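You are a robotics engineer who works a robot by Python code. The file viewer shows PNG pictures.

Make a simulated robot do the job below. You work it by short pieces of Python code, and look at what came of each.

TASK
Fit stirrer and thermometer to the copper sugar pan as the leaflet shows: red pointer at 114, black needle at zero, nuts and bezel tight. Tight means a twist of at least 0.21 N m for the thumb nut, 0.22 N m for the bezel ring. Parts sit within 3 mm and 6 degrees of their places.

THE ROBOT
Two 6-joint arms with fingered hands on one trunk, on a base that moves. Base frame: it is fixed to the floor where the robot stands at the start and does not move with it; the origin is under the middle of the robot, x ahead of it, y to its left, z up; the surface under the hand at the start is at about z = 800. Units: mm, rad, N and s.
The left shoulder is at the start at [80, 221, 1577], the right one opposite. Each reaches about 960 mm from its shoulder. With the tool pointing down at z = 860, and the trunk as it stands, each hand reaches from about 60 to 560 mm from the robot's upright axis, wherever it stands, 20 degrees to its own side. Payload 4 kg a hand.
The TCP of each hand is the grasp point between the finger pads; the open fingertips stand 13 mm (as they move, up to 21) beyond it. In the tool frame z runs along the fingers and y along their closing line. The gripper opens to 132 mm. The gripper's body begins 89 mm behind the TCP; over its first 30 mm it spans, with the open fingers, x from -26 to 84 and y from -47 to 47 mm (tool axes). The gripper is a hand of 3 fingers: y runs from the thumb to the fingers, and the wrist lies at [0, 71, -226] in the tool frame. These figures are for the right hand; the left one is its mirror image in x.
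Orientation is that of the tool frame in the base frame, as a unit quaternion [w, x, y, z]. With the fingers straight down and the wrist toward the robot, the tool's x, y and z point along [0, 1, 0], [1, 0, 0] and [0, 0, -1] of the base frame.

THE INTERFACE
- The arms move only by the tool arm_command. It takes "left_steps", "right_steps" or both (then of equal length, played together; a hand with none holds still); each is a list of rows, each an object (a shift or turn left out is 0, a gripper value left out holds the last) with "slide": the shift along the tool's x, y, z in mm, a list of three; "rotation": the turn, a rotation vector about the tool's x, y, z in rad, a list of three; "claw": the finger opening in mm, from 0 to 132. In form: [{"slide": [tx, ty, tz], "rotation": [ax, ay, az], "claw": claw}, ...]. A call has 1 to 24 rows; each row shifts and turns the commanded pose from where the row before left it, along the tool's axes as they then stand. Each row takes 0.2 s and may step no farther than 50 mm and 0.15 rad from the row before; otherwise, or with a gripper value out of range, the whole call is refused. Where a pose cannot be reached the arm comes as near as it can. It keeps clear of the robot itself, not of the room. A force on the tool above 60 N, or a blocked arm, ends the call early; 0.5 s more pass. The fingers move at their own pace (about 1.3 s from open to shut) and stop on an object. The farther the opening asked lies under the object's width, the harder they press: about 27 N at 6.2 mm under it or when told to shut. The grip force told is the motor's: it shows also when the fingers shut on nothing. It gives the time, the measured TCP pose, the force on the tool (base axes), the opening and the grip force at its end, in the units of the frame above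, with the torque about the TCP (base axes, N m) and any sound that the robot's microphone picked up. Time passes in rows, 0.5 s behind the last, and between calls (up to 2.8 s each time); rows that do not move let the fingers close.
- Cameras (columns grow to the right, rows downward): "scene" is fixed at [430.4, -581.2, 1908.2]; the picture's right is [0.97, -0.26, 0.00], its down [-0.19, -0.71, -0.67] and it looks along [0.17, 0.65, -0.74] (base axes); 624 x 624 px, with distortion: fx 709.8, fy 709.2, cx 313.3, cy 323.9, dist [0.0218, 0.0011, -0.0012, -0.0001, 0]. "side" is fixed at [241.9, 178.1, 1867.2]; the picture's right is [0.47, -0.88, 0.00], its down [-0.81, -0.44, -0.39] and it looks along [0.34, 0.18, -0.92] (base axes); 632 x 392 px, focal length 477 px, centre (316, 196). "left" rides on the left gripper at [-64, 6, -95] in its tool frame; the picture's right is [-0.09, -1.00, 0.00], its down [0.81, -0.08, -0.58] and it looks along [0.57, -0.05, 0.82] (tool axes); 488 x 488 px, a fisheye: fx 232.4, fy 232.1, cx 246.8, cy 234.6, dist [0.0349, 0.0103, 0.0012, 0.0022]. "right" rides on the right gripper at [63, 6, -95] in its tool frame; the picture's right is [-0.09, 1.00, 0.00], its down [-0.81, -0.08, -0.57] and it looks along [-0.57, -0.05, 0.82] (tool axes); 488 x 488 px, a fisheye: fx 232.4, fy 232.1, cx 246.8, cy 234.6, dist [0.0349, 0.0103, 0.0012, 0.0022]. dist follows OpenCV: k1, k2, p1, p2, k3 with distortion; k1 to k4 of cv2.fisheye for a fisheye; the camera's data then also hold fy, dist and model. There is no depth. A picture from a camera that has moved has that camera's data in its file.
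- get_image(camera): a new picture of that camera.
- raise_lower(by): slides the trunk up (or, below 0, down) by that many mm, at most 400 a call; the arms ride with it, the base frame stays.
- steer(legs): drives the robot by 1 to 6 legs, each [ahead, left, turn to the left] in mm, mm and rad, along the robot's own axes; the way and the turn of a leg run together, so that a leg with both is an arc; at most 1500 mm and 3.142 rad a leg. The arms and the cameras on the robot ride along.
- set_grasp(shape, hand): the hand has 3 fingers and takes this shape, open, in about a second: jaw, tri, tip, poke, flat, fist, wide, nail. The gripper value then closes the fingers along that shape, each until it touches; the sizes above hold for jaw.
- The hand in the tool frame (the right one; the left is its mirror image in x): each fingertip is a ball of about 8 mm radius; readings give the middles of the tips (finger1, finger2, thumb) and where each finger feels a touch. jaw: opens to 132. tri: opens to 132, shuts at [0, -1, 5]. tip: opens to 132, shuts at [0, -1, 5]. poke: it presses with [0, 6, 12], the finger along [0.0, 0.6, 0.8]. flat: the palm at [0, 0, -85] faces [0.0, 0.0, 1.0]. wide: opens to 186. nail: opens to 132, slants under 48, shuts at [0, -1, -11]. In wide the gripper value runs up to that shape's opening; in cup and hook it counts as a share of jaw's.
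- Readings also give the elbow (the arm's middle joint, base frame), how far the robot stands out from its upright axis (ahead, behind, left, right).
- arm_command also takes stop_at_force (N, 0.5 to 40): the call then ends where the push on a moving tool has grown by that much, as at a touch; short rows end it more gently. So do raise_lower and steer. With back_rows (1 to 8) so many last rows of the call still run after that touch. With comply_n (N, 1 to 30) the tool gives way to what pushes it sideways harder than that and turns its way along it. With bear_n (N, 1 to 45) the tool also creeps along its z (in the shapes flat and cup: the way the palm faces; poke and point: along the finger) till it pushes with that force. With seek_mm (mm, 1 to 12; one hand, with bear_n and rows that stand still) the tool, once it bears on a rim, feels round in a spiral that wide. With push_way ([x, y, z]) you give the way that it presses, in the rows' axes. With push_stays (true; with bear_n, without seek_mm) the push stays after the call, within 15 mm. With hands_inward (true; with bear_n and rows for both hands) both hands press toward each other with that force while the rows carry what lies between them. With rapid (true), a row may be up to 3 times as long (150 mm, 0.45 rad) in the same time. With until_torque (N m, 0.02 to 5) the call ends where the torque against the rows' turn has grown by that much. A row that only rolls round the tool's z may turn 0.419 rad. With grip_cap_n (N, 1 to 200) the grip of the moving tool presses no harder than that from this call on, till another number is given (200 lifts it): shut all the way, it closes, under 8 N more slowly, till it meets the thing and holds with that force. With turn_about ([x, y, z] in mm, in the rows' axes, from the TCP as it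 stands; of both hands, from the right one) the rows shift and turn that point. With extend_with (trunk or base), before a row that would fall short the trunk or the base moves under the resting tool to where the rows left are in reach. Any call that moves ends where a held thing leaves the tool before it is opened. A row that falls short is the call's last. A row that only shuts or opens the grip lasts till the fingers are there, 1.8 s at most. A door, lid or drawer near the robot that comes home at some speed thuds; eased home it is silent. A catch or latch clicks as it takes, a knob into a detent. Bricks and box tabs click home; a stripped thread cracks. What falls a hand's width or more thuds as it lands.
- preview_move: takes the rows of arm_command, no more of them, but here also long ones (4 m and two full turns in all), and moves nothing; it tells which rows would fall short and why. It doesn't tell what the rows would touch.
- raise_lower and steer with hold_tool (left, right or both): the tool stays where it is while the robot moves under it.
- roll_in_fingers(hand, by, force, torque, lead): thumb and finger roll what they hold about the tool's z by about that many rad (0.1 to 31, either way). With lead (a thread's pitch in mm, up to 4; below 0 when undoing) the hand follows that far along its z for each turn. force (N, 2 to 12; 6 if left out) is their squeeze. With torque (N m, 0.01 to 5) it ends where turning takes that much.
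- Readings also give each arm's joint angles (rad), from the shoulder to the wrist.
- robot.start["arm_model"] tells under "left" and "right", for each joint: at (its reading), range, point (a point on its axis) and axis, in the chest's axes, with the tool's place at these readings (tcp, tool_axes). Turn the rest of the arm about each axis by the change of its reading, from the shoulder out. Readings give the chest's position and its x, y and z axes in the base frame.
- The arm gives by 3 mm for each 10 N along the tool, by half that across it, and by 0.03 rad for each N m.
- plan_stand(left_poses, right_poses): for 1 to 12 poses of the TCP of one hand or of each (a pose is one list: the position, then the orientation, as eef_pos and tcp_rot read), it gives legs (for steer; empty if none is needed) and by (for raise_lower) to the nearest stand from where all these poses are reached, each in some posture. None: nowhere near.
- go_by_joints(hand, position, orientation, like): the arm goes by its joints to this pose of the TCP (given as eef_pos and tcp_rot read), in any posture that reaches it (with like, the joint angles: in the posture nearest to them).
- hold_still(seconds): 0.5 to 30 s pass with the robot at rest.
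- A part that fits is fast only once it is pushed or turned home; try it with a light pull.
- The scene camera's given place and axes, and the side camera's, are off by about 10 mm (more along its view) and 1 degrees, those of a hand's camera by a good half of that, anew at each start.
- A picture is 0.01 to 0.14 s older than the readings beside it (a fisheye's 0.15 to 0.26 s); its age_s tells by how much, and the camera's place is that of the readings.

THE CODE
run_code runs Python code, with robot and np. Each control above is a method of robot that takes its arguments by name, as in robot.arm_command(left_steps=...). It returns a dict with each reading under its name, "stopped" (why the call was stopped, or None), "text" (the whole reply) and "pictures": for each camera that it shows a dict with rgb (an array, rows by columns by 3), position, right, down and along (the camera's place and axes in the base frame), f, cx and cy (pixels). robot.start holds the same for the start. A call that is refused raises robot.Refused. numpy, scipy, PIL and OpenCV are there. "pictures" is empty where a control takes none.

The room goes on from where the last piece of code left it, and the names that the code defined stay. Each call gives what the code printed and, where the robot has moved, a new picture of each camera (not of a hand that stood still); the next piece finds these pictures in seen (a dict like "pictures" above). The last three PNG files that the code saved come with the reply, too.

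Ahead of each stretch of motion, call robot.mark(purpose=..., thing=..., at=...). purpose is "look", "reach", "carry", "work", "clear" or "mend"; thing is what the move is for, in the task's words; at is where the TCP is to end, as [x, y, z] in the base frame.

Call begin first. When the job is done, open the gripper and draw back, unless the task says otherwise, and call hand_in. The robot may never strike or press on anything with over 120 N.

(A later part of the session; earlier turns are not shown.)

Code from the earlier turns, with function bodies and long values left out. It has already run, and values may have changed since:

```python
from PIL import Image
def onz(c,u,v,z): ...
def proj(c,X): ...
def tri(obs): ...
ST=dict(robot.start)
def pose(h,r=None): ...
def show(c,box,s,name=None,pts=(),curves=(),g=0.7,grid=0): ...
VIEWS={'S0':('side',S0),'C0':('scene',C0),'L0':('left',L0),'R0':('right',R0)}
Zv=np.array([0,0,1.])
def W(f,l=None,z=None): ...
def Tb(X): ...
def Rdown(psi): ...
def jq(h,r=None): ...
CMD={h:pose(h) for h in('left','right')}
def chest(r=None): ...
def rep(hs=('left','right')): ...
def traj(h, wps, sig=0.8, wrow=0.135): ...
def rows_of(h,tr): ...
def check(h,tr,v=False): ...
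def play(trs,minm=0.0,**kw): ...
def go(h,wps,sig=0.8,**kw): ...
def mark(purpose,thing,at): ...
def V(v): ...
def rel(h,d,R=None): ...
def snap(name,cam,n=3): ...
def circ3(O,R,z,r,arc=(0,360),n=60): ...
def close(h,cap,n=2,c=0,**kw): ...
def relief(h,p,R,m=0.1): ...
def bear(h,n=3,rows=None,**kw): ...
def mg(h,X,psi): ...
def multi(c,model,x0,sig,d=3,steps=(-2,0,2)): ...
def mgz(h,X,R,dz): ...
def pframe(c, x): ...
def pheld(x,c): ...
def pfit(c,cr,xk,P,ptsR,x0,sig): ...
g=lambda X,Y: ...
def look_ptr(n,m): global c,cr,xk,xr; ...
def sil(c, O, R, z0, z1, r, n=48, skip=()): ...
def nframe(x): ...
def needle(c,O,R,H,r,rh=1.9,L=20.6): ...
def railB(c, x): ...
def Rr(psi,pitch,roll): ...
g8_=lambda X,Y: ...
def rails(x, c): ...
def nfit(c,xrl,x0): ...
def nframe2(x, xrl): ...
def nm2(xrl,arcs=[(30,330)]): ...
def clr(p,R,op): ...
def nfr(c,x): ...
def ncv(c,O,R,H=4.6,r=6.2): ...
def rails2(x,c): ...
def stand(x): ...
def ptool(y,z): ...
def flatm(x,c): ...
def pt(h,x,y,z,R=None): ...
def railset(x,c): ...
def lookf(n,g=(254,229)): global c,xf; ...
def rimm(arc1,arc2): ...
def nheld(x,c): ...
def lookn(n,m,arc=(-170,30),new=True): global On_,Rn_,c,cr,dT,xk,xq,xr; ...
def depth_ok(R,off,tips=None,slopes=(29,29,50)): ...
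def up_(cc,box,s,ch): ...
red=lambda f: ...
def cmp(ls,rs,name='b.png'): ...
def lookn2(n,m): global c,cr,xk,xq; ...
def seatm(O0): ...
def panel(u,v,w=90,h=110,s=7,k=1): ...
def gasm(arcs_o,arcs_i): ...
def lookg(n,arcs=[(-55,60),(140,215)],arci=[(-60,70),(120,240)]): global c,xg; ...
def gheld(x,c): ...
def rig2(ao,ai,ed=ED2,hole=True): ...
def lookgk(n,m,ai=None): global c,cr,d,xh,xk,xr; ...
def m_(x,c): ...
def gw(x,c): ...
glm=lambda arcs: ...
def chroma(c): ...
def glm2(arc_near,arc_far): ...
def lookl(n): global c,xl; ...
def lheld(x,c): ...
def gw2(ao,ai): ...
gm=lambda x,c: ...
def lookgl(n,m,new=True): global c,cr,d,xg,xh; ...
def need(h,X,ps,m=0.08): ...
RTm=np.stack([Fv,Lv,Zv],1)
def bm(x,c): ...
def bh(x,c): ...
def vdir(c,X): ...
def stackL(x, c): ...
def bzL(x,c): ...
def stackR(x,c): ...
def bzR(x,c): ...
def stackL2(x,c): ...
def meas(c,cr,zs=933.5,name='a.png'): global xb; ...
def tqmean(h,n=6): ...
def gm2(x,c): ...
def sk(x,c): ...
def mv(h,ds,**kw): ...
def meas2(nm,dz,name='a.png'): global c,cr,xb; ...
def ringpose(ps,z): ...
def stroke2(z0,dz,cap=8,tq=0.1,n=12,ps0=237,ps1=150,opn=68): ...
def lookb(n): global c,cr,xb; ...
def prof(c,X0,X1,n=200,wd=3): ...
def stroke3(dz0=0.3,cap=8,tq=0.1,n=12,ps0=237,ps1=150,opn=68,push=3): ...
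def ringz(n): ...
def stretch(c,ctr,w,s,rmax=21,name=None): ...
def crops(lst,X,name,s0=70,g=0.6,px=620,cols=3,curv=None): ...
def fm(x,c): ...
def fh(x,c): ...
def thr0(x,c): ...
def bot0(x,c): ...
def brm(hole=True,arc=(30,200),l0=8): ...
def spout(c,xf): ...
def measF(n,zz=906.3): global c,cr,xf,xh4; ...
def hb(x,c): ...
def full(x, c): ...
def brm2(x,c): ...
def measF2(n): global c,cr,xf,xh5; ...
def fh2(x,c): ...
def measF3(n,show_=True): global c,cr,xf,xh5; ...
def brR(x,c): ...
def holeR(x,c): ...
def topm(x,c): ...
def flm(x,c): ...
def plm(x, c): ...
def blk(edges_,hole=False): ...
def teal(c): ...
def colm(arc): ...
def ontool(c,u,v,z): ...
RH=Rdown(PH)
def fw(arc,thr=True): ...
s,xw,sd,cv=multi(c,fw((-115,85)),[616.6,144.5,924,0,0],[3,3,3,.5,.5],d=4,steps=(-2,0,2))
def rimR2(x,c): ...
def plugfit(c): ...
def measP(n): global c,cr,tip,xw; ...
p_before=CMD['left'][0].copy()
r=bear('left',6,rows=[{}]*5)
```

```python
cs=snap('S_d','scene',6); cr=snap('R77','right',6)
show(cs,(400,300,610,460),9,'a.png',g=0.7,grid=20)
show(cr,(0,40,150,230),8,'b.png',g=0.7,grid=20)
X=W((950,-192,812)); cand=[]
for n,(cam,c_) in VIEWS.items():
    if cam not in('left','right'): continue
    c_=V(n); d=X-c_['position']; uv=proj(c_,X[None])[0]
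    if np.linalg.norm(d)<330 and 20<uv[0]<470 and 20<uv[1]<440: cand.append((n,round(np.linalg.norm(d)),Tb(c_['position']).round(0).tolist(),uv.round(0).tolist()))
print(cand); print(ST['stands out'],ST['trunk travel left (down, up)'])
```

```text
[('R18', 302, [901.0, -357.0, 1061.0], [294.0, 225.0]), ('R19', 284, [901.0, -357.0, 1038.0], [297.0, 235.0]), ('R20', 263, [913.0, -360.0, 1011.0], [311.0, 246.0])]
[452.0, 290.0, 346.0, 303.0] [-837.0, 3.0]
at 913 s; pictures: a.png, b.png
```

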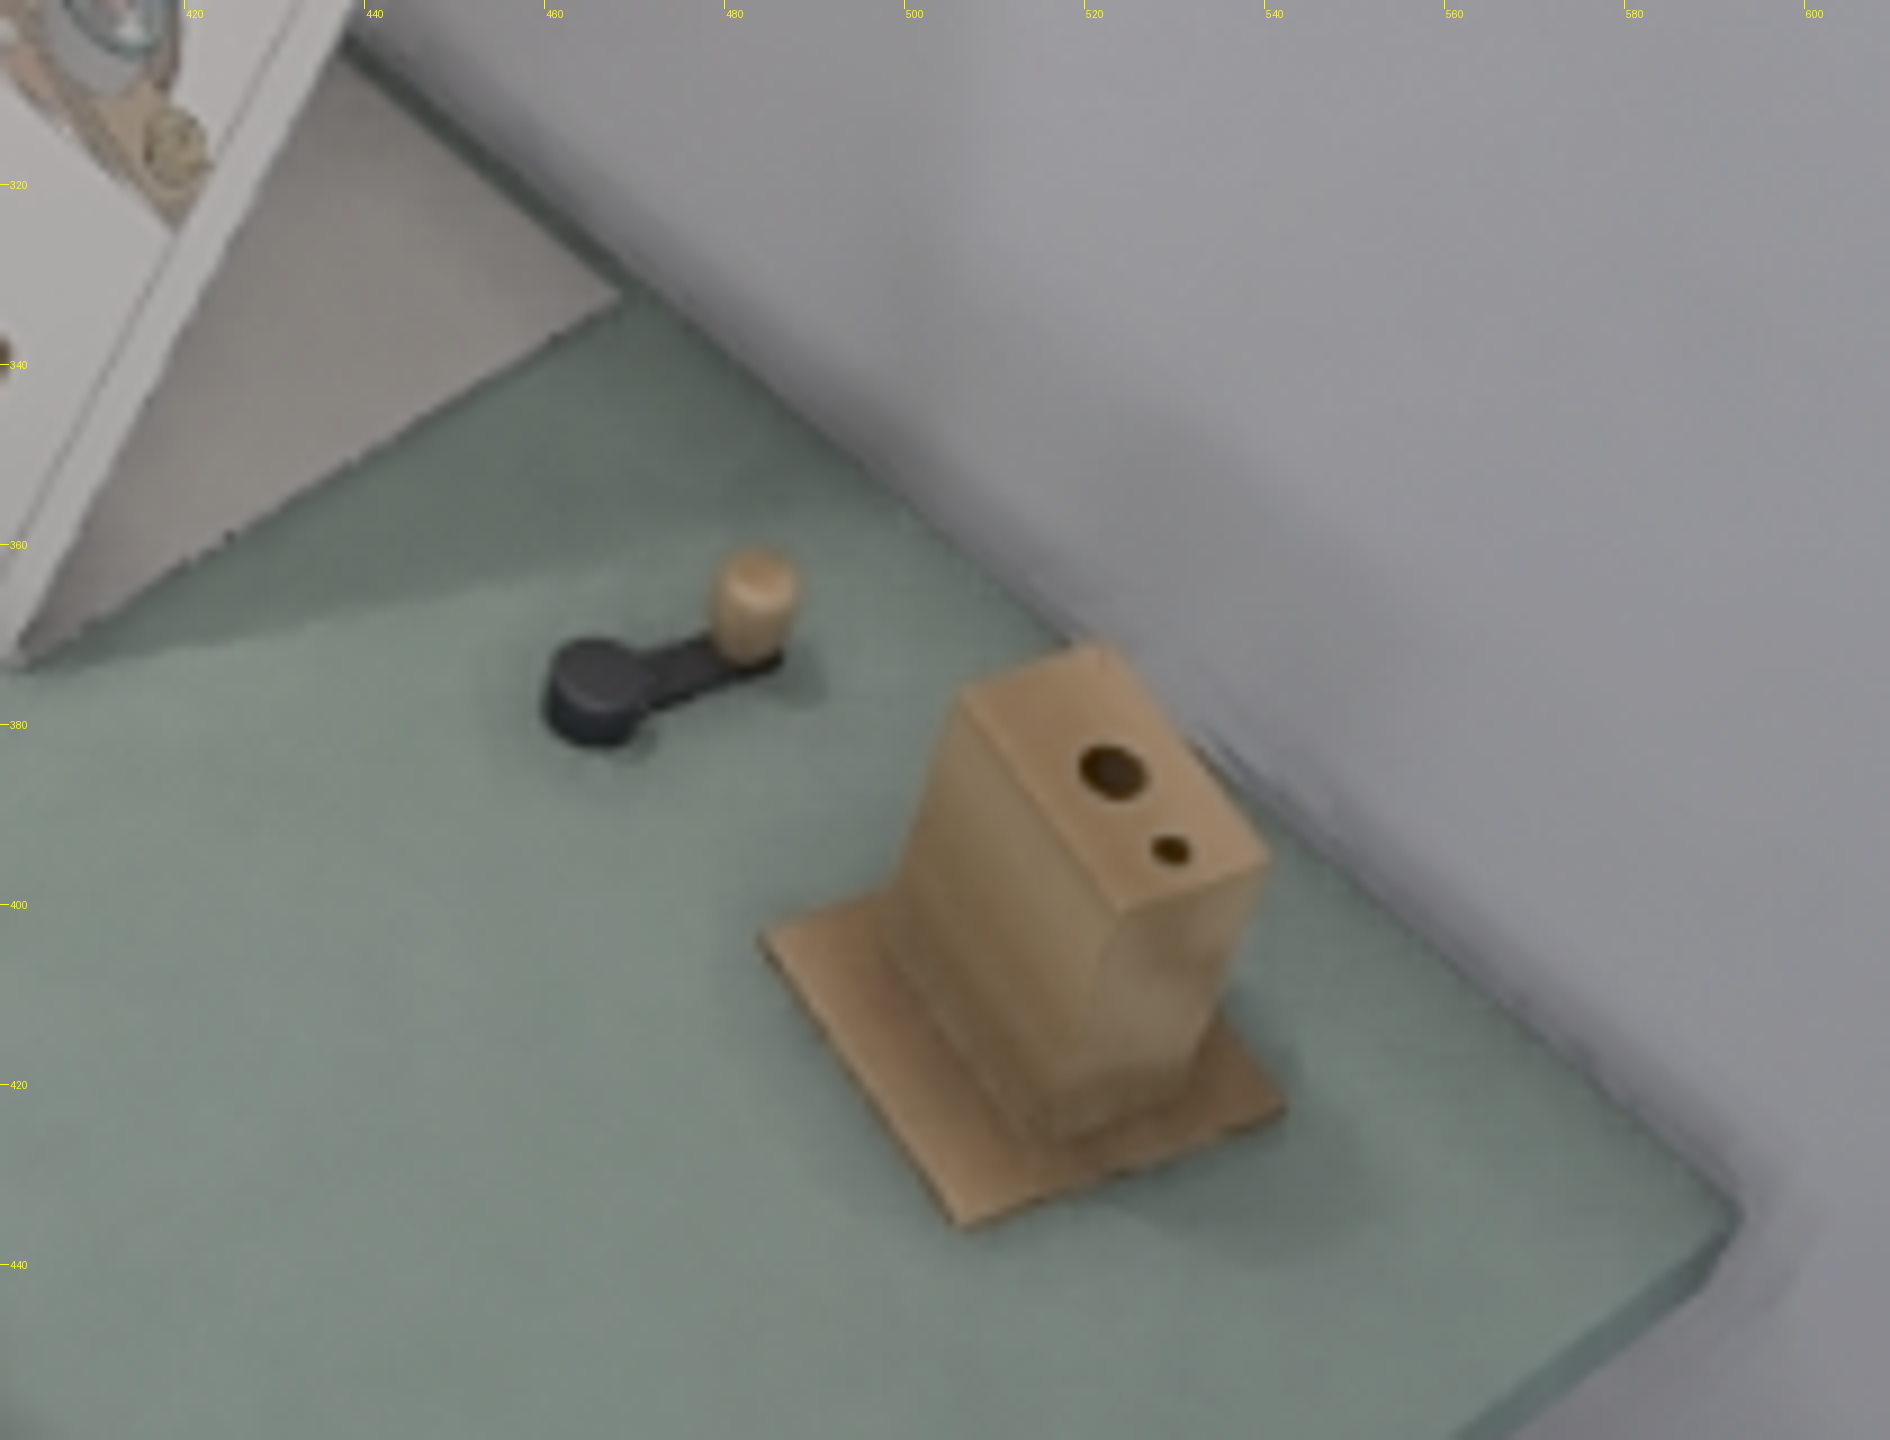

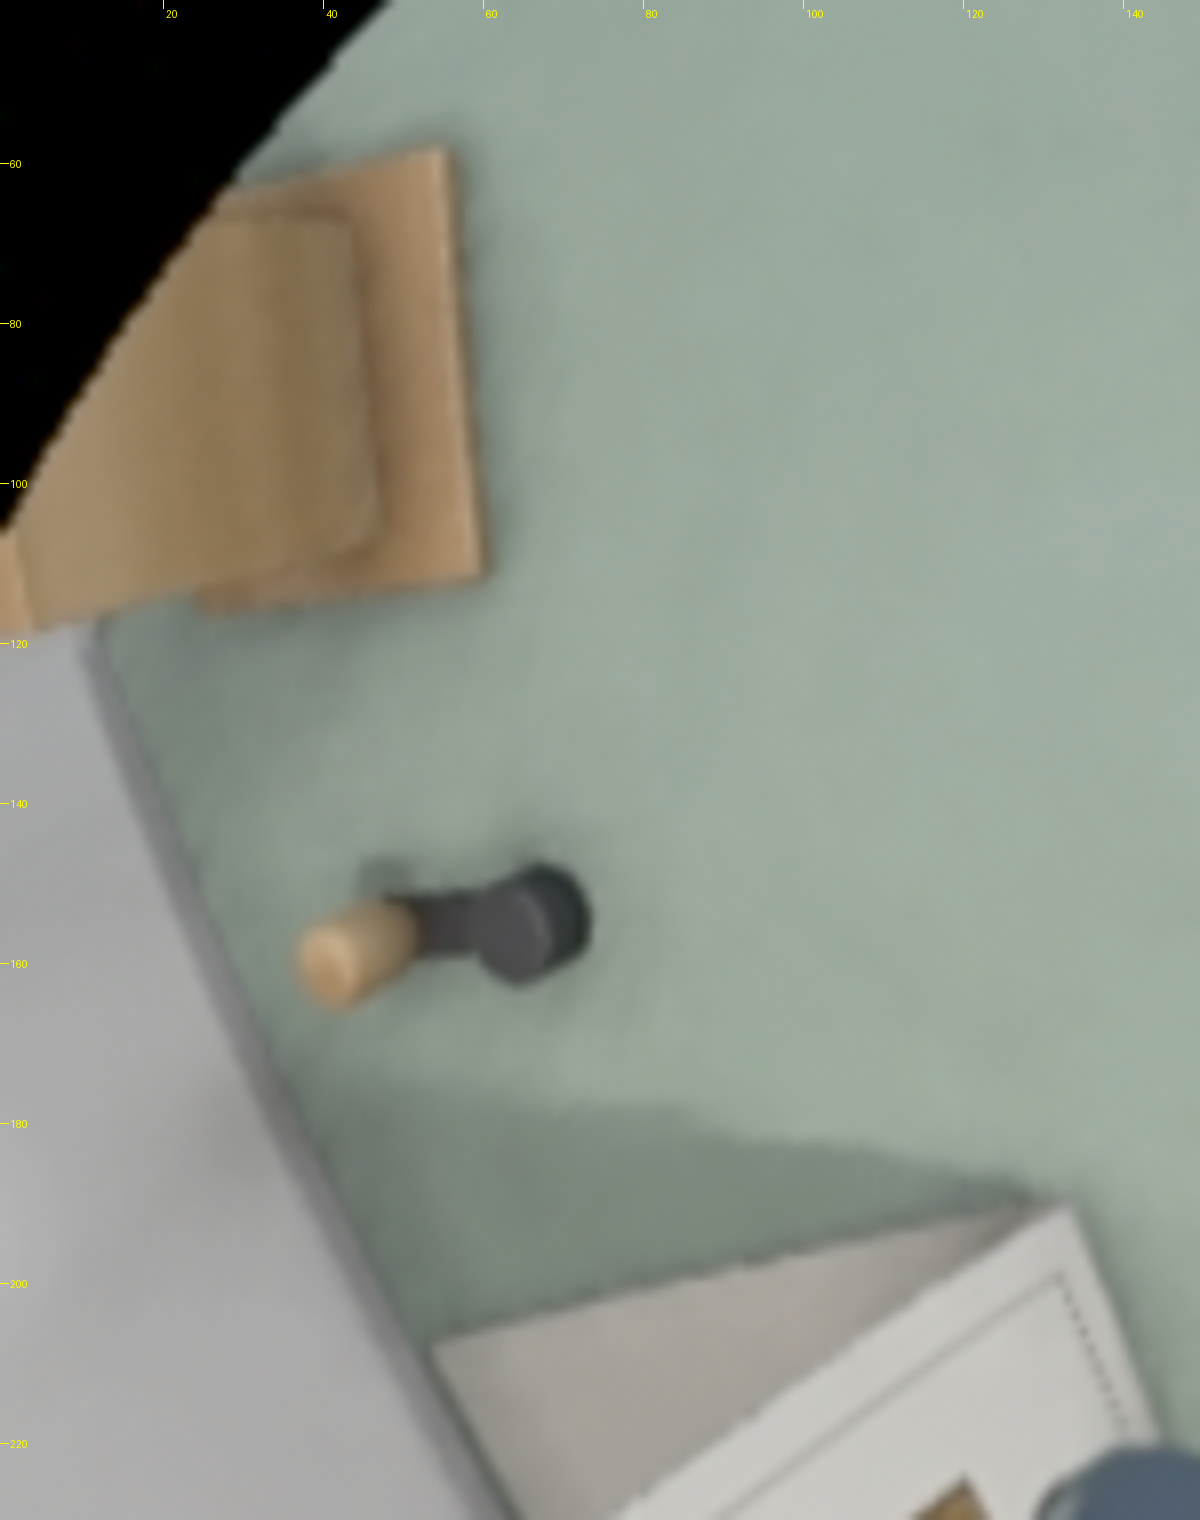

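```python
def T2(*obs):
    X,e=tri(obs); return Tb(X).round(1),np.round(e,1)
print('hub top',T2((cs,466.0,374.3),(cr,63.5,156.5)))
print('knob top',T2((cs,483.6,363.6),(cr,40.5,160.3)))
print('stand top near-left',T2((cs,506.3,376.2),(cr,3.0,118.6)))
print('stand plate near-left',T2((cs,483.5,403.5),(cr,60,111.5)),'near-right',T2((cs,506,435.5),(cr,55.5,58)))
print('leaflet foot',T2((cs,401,372.5),(cr,134,190.5)),'back foot',T2((cs,468.5,332.3),(cr,53.5,208)))
for u,v in ((506.3,376.2),(522,371),(540.5,394.3),(524,400.7)): print('stand top',Tb(onz(cs,u,v,897)).round(0))
for u,v in ((480,338),(520,371),(593,434)): print('table far edge scene',Tb(onz(cs,u,v,799.5)).round(0))
for u,v in ((13,120),(27,155),(42,185),(56,212)): print('table far edge right',Tb(onz(cr,u,v,799.5)).round(0),'wall shadow',Tb(onz(cr,u-3.5,v+1.5,799.5)).round(0))
crops(['R18','R19','R20'],(955,-193,815),'a.png',s0=62)
c_=V('L175'); show(c_,(215,310,315,420),10,g=0.7).rotate(180).save('b.png')
```

```text
hub top (array([ 938.7, -186.9,  808.2]), array([1.2, 1.2]))
knob top (array([ 973.6, -196.1,  825.2]), array([1.2, 1.2]))
stand top near-left (array([ 942. , -269.4,  885.8]), array([1.9, 1.9]))
stand plate near-left (array([ 921.5, -254. ,  799.7]), array([1.6, 1.6])) near-right (array([ 902.1, -330.3,  799.8]), array([1.4, 1.4]))
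leaflet foot (array([851.4, -94.9, 781.9]), array([1.3, 1.3])) back foot (array([1031.4, -102.4,  795.5]), array([2., 2.]))
stand top [ 932. -276.  897.]
stand top [ 963. -284.  897.]
stand top [ 950. -340.  897.]
stand top [ 916. -332.  897.]
table far edge scene [1035. -132.  800.]
table far edge scene [1036. -241.  800.]
table far edge scene [1033. -423.  800.]
table far edge right [1034. -278.  800.] wall shadow [1045. -279.  800.]
table far edge right [1033. -212.  800.] wall shadow [1044. -212.  800.]
table far edge right [1029. -151.  800.] wall shadow [1040. -150.  800.]
table far edge right [1027.  -93.  800.] wall shadow [1039.  -92.  800.]
at 913 s; pictures: a.png, b.png
```

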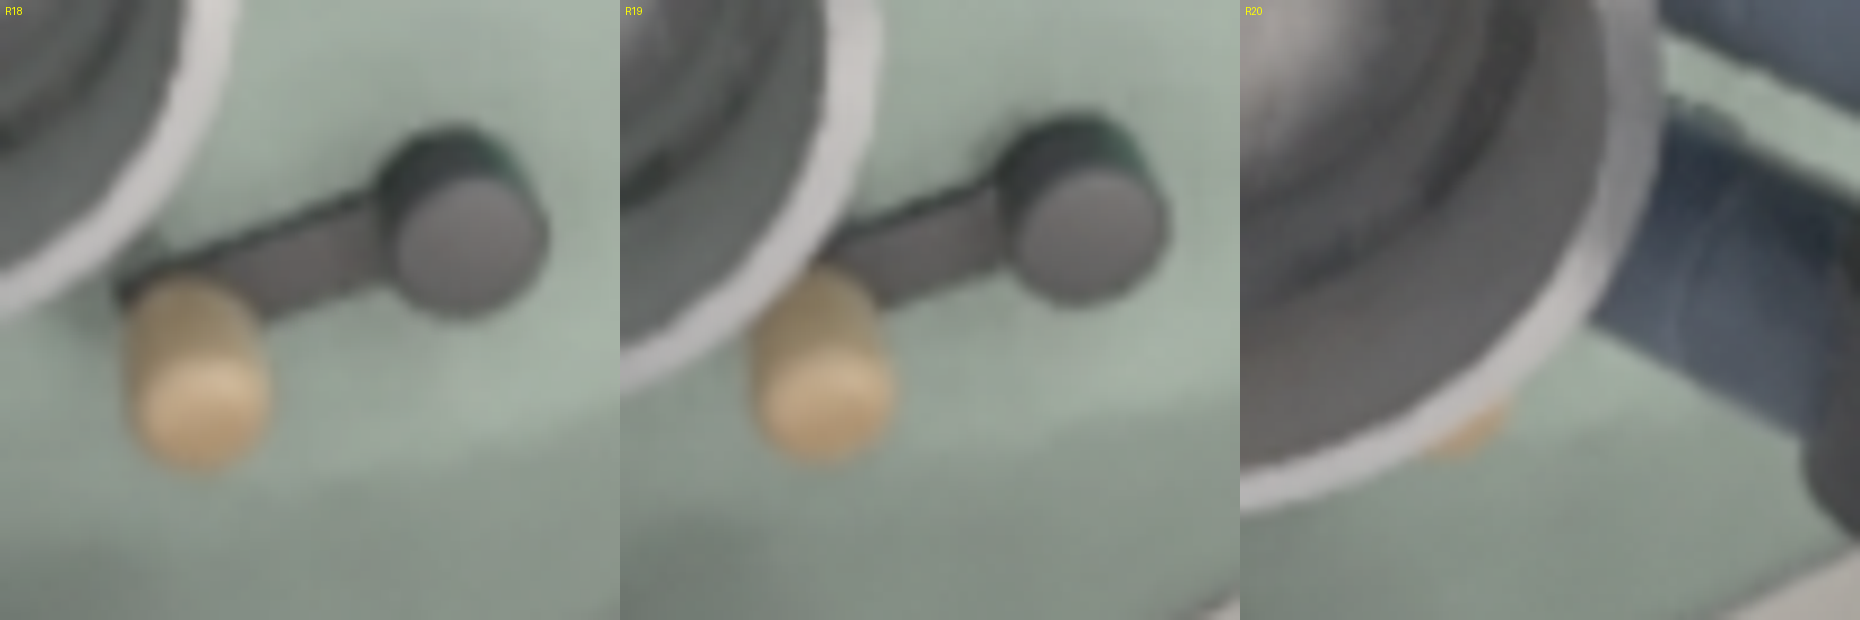

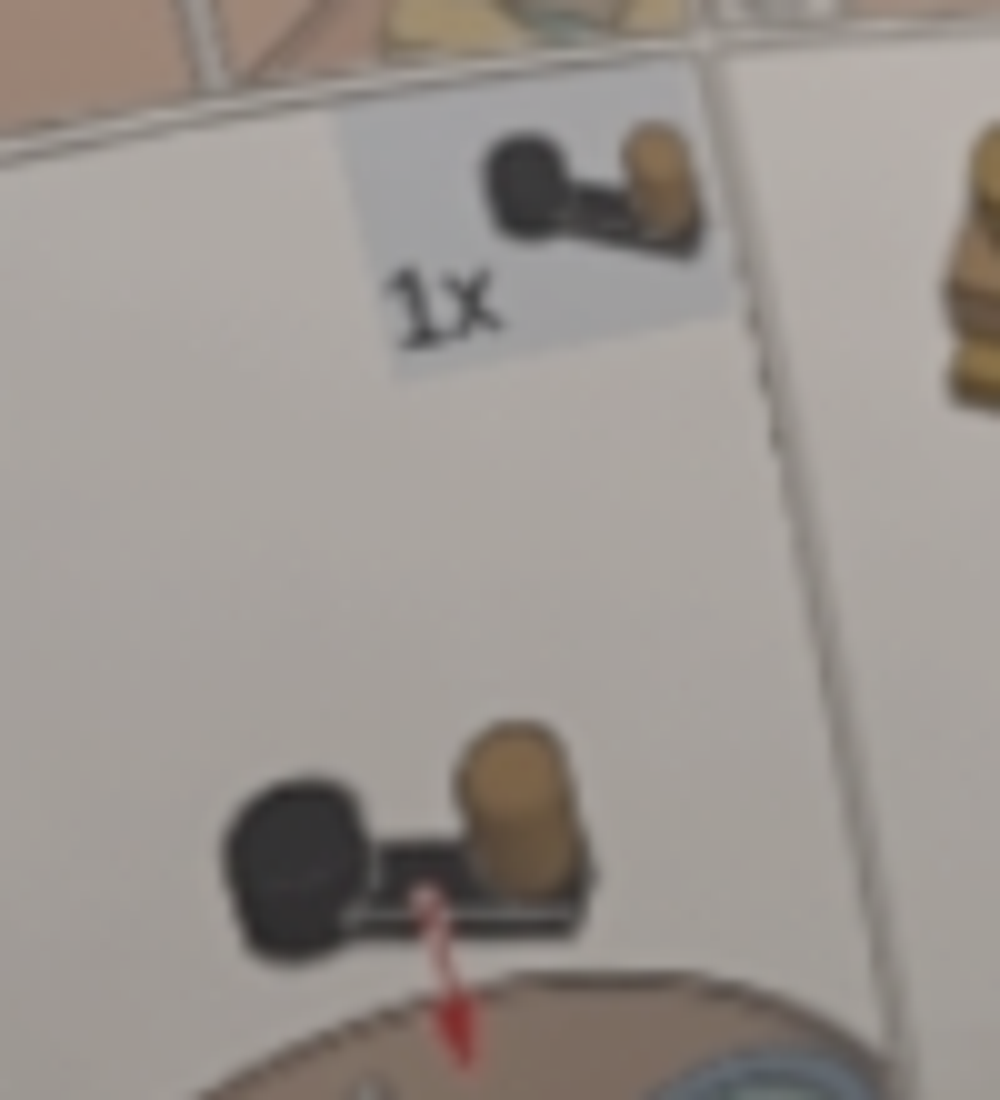

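```python
pc,Rc=chest(); print(pc[2], jq('right'))
print('     ',' '.join('%5d'%p for p in range(-160,-90,10)))
for dz in (40,60,80,100): print('%5d'%dz,' '.join('%5.2f'%mg('right',(937,-188,814+dz),p)[0] for p in range(-160,-90,10)))
print('shaft',[(p,round(mg('right',(617,77,975),p)[0],2)) for p in range(130,200,10)])
print('     ',' '.join('%4d'%p for p in range(170,-131,-20)))
for X in ((680,-200,960),(740,-215,920),(790,-220,890),(830,-215,900),(870,-205,930)):
    print(X,' '.join('%4.0f'%need('right',X,p,0.1) for p in range(170,-131,-20)))
print('left park')
for X in ((520,200,965),(510,190,965),(540,215,965),(520,200,900)): print(X,[(p,round(mg('left',X,p)[0],2)) for p in range(200,270,10)])
```

```text
1584.1 [-0.15 -0.42  2.14 -0.14 -1.03 -2.93]
       -160  -150  -140  -130  -120  -110  -100
   40 -1.00 -1.00 -1.00 -1.00 -1.00 -1.00 -1.00
   60  0.09  0.05 -1.00 -1.00 -1.00 -1.00 -1.00
   80  0.23  0.18  0.12  0.05 -1.00 -1.00 -1.00
  100  0.36  0.31  0.25  0.18  0.09  0.00 -1.00
shaft [(130, np.float64(0.21)), (140, np.float64(0.31)), (150, np.float64(0.42)), (160, np.float64(0.54)), (170, np.float64(0.65)), (180, np.float64(0.75)), (190, np.float64(0.66))]
       170  150  130  110   90   70   50   30   10  -10  -30  -50  -70  -90 -110 -130
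(680, -200, 960)   10    0    0    0    0    1   14   21   24   25   23   17    6    0    0    0
(740, -215, 920)   16    0    0    0    0    0    3   13   18   18   16    9    0    0    0    0
(790, -220, 890)   14    0    0    0    0    0    0    0    4    6    0    0    0    0    0    0
(830, -215, 900)   11    0    0    0    0    0    0    0    2    2    1    0    0    0    0    0
(870, -205, 930)    8    0    0    0    0    0    0    3    5    5    4    1    0    0    0    0
left park
(520, 200, 965) [(200, np.float64(0.44)), (210, np.float64(0.45)), (220, np.float64(0.47)), (230, np.float64(0.44)), (240, np.float64(0.33)), (250, np.float64(0.22)), (260, np.float64(0.12))]
(510, 190, 965) [(200, np.float64(0.44)), (210, np.float64(0.45)), (220, np.float64(0.47)), (230, np.float64(0.39)), (240, np.float64(0.28)), (250, np.float64(0.18)), (260, np.float64(0.08))]
(540, 215, 965) [(200, np.float64(0.45)), (210, np.float64(0.46)), (220, np.float64(0.47)), (230, np.float64(0.49)), (240, np.float64(0.41)), (250, np.float64(0.29)), (260, np.float64(0.19))]
(520, 200, 900) [(200, np.float64(0.53)), (210, np.float64(0.56)), (220, np.float64(0.59)), (230, np.float64(0.58)), (240, np.float64(0.46)), (250, np.float64(0.36)), (260, np.float64(0.27))]
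at 913 s; pictures: none, as the robot has not moved
```

```python
def rr_(X,ps,m=0.12): return (W(X),relief('right',W(X),Rdown(ps),m))
PK=-126
wr=[rr_((672,-180,988),148)+(25,90),rr_((700,-203,955),115)+(25,70),rr_((765,-218,905),60)+(25,45),rr_((795,-220,892),25)+(25,40),rr_((820,-217,895),-10)+(25,40),rr_((858,-210,922),-60)+(25,40),rr_((905,-197,962),-102)+(25,40),(W((937,-188,975)),Rdown(PK),25,40)]
trR=traj('right',wr,wrow=0.142); print(len(trR),check('right',trR),max(np.linalg.norm(r_['rotation']) for r_ in rows_of('right',trR)))
print(robot.preview_move(right_steps=rows_of('right',trR)[:24])['text'])
mark('clear','plug',CMD['left'][0]+Zv*45)
CMD['left']=(CMD['left'][0]-Zv*2.5,CMD['left'][1])
p,R=CMD['left']; r=play({'left':[(p+Zv*2.2,R,0),(p+Zv*2.6,R,24),(p+Zv*3,R,24)]})
r=go('left',[rel('left',(0,0,30))+(9,26)],sig=0.5)
c=snap('L183','left'); cr=snap('R78','right')
i1=show(c,(190,145,310,265),8,g=0.55); u,v=proj(cr,W((617,140,930))[None])[0]; i2=show(cr,(u-28,v-28,u+28,v+28),17,g=0.6)
im=Image.new('RGB',(1920,960)); im.paste(i1,(0,0)); im.paste(i2,(960,0)); im.save('a.png')
```

```text
40 0.0955204766187645 0.14177541324221204
every row is in reach
right fingertips at the last pose, as now bent (base frame): [[897.0, 132.0, 894.0], [903.0, 109.0, 894.0], [777.0, 87.0, 891.0]]
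left T [614.7 145.2 939.1] psi -148.3 tilt 0.3 d_cmd [-1.4 -2.5 -0.1] 0.4 deg F [-0.4 -0.9  0.3] Tq [ 0.01  0.02 -0.05] gap 26.3 grip 0.1
left T [614.4 143.8 969.2] psi -148.3 tilt 0.3 d_cmd [-1.8 -3.8  0. ] 0.4 deg F [0.1 0.4 0.5] Tq [ 0.01 -0.03  0.02] gap 27.4 grip 0.1
at 916 s; pictures: scene, left, side, a.png
```

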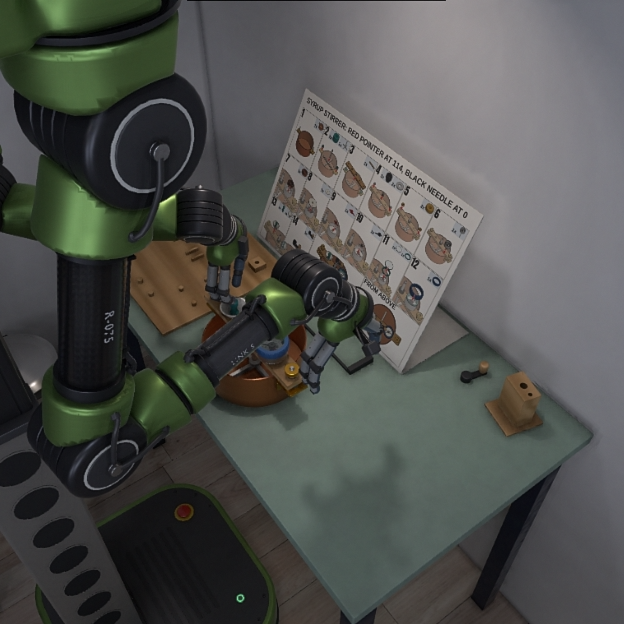

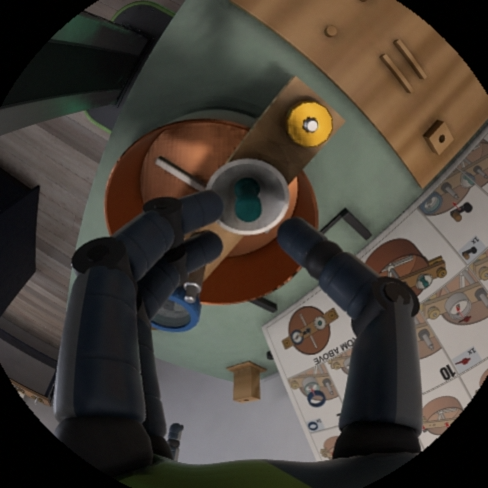

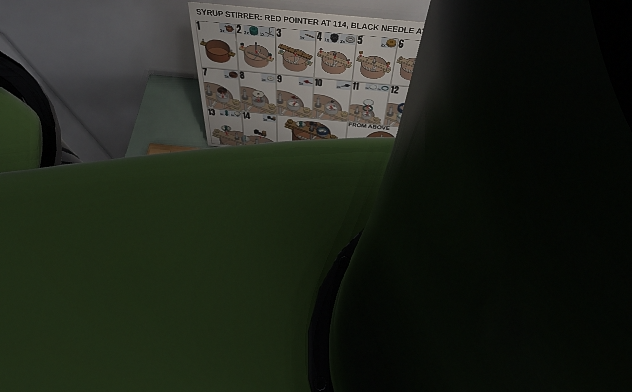

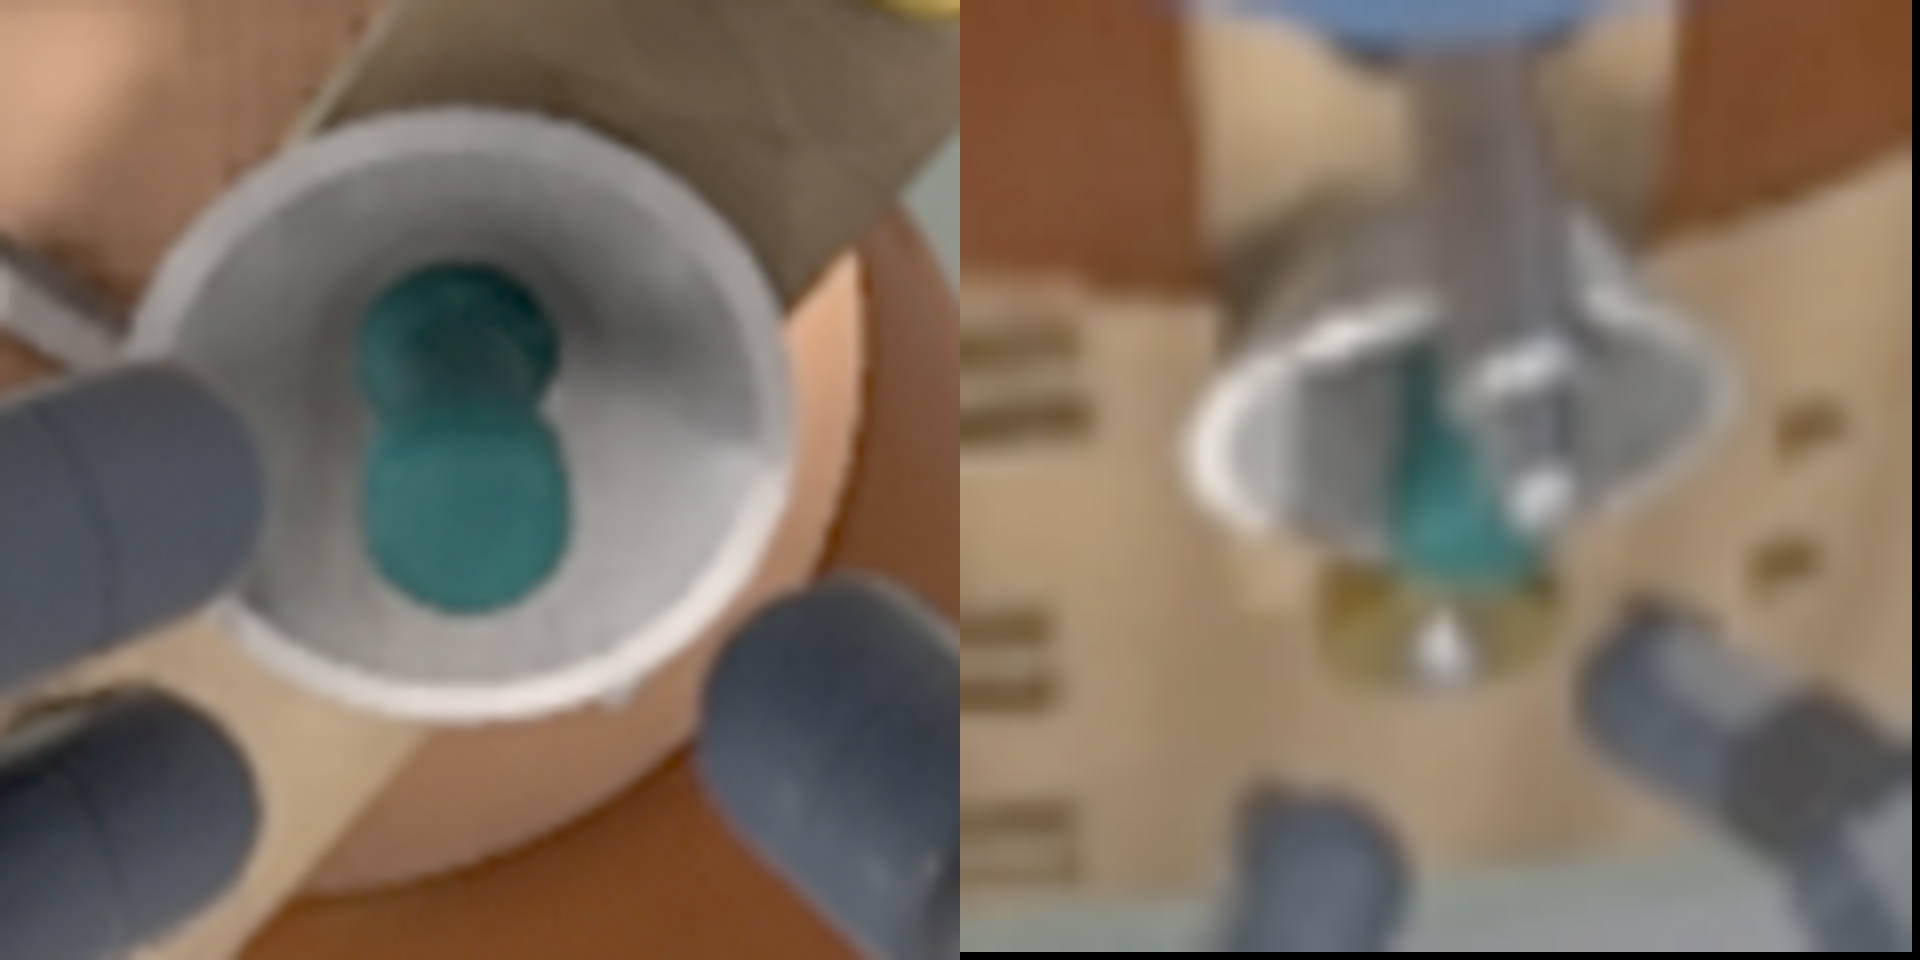

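```python
s,xw_,sd,cv=multi(c,fw((-60,180),False),xw[:3],[3,3,2],d=3,steps=(-1.5,0,1.5)); print('funnel',xw_.round(2))
def plw(x,c):
    O=W(x[:3]); a_=vdir(c,O); return [circ3(O,RTm,0,7.55,(a_-80,a_+80),48),circ3(O+W((x[3],x[4],-29)),RTm,0,8.68,(a_+95,a_+265),48)]
s,xq,sd,cv=multi(c,plw,[xw_[0],xw_[1],xw_[2]+14,0,0],[.7,.7,3,2,2],d=3,steps=(0,)); print('plug',xq.round(2),(xq[:3]-xw_).round(2))
wl=[(W((590,178,988)),Rdown(214),18,50),(W((535,238,988)),Rdown(216),22,100)]
trL=traj('left',wl); trR=traj('right',wr,wrow=0.142); print(len(trL),check('left',trL))
mark('reach','crank',W((937,-188,814)))
r=play({'left':trL,'right':trR})
cr=snap('R79','right'); show(cr,(0,0,488,488),2.5,'a.png')
```

```text
funnel [616.98 145.27 926.62]
plug [617.41 145.62 940.86  -0.88   0.04] [ 0.43  0.35 14.24]
9 0.3741397240728719
left T [534.6 237.  988.2] psi -144.6 tilt 0.3 d_cmd [-0.4 -1.   0.2] 0.7 deg F [0.1 0.3 0.7] Tq [0.   0.01 0.  ] gap 99.6 grip 0.1
right T [ 935.3 -188.6  976.3] psi -126.2 tilt 0.2 d_cmd [-1.7 -0.6  1.3] 0.3 deg F [ 0.5 -0.3 -0.7] Tq [-0.03  0.01 -0.03] gap 39.3 grip 0.2
at 925 s; pictures: scene, right, left, side, a.png
```

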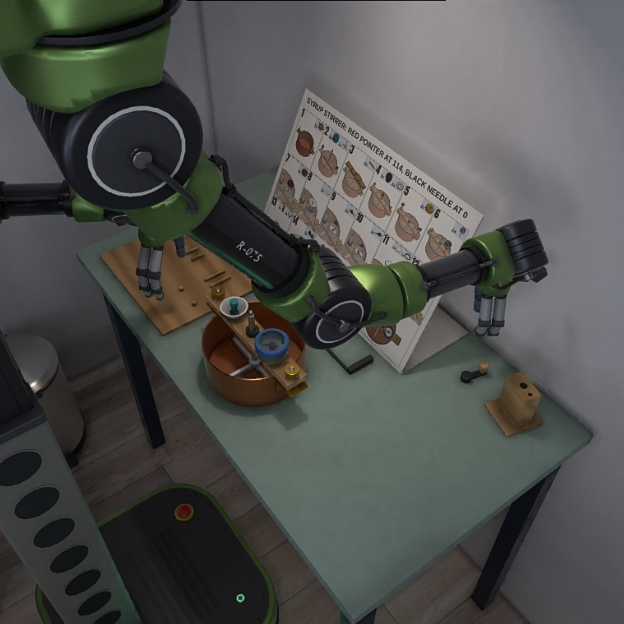

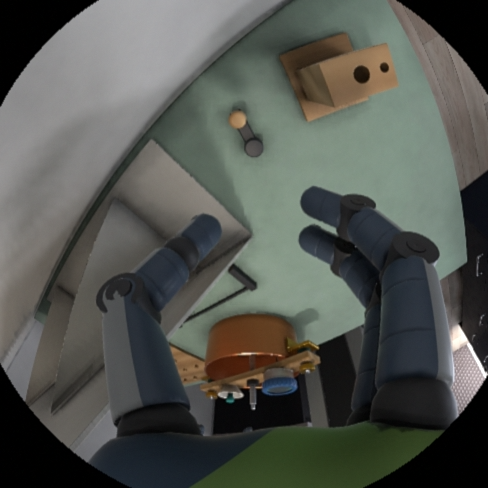

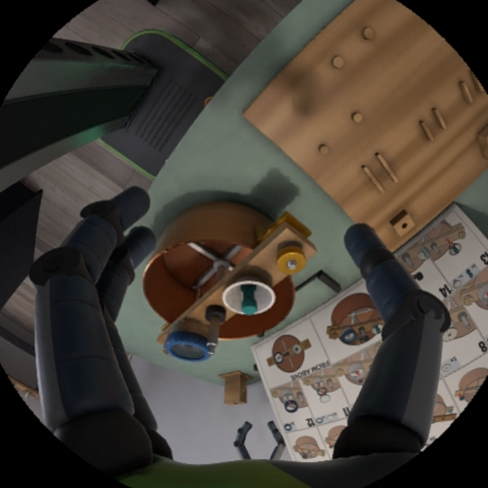

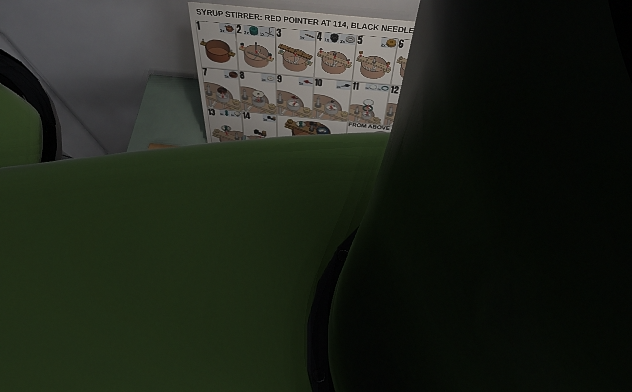

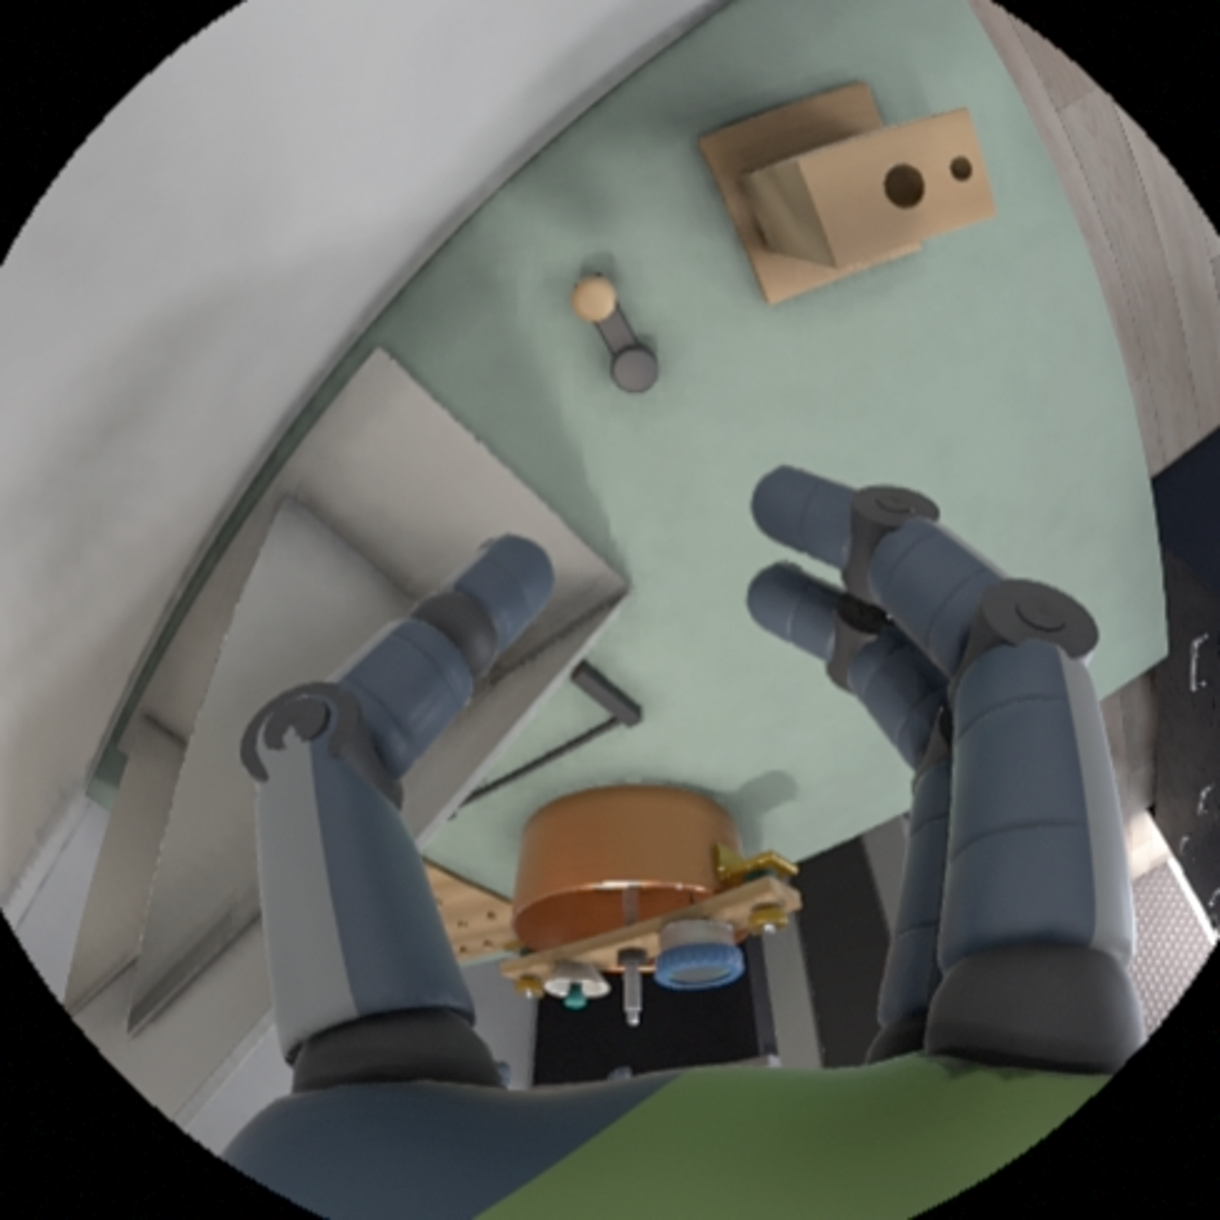

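```python
import inspect
c=snap('R80','right'); s_=snap('S_e','scene'); d_=snap('D_e','side')
show(c,(0,0,488,488),2,'a.png',grid=50)
show(s_,(0,0,624,624),2,'b.png',grid=50)
show(d_,(0,0,632,392),2,'c.png',grid=50)
rep()
```

```text
left T [534.6 237.  988.2] psi -144.6 tilt 0.3 d_cmd [-0.4 -1.   0.2] 0.7 deg F [0.1 0.3 0.7] Tq [0.   0.01 0.  ] gap 99.6 grip 0.1
right T [ 935.3 -188.6  976.3] psi -126.2 tilt 0.2 d_cmd [-1.7 -0.6  1.3] 0.3 deg F [ 0.5 -0.3 -0.7] Tq [-0.03  0.01 -0.03] gap 39.3 grip 0.2
at 925 s; pictures: a.png, b.png, c.png
```

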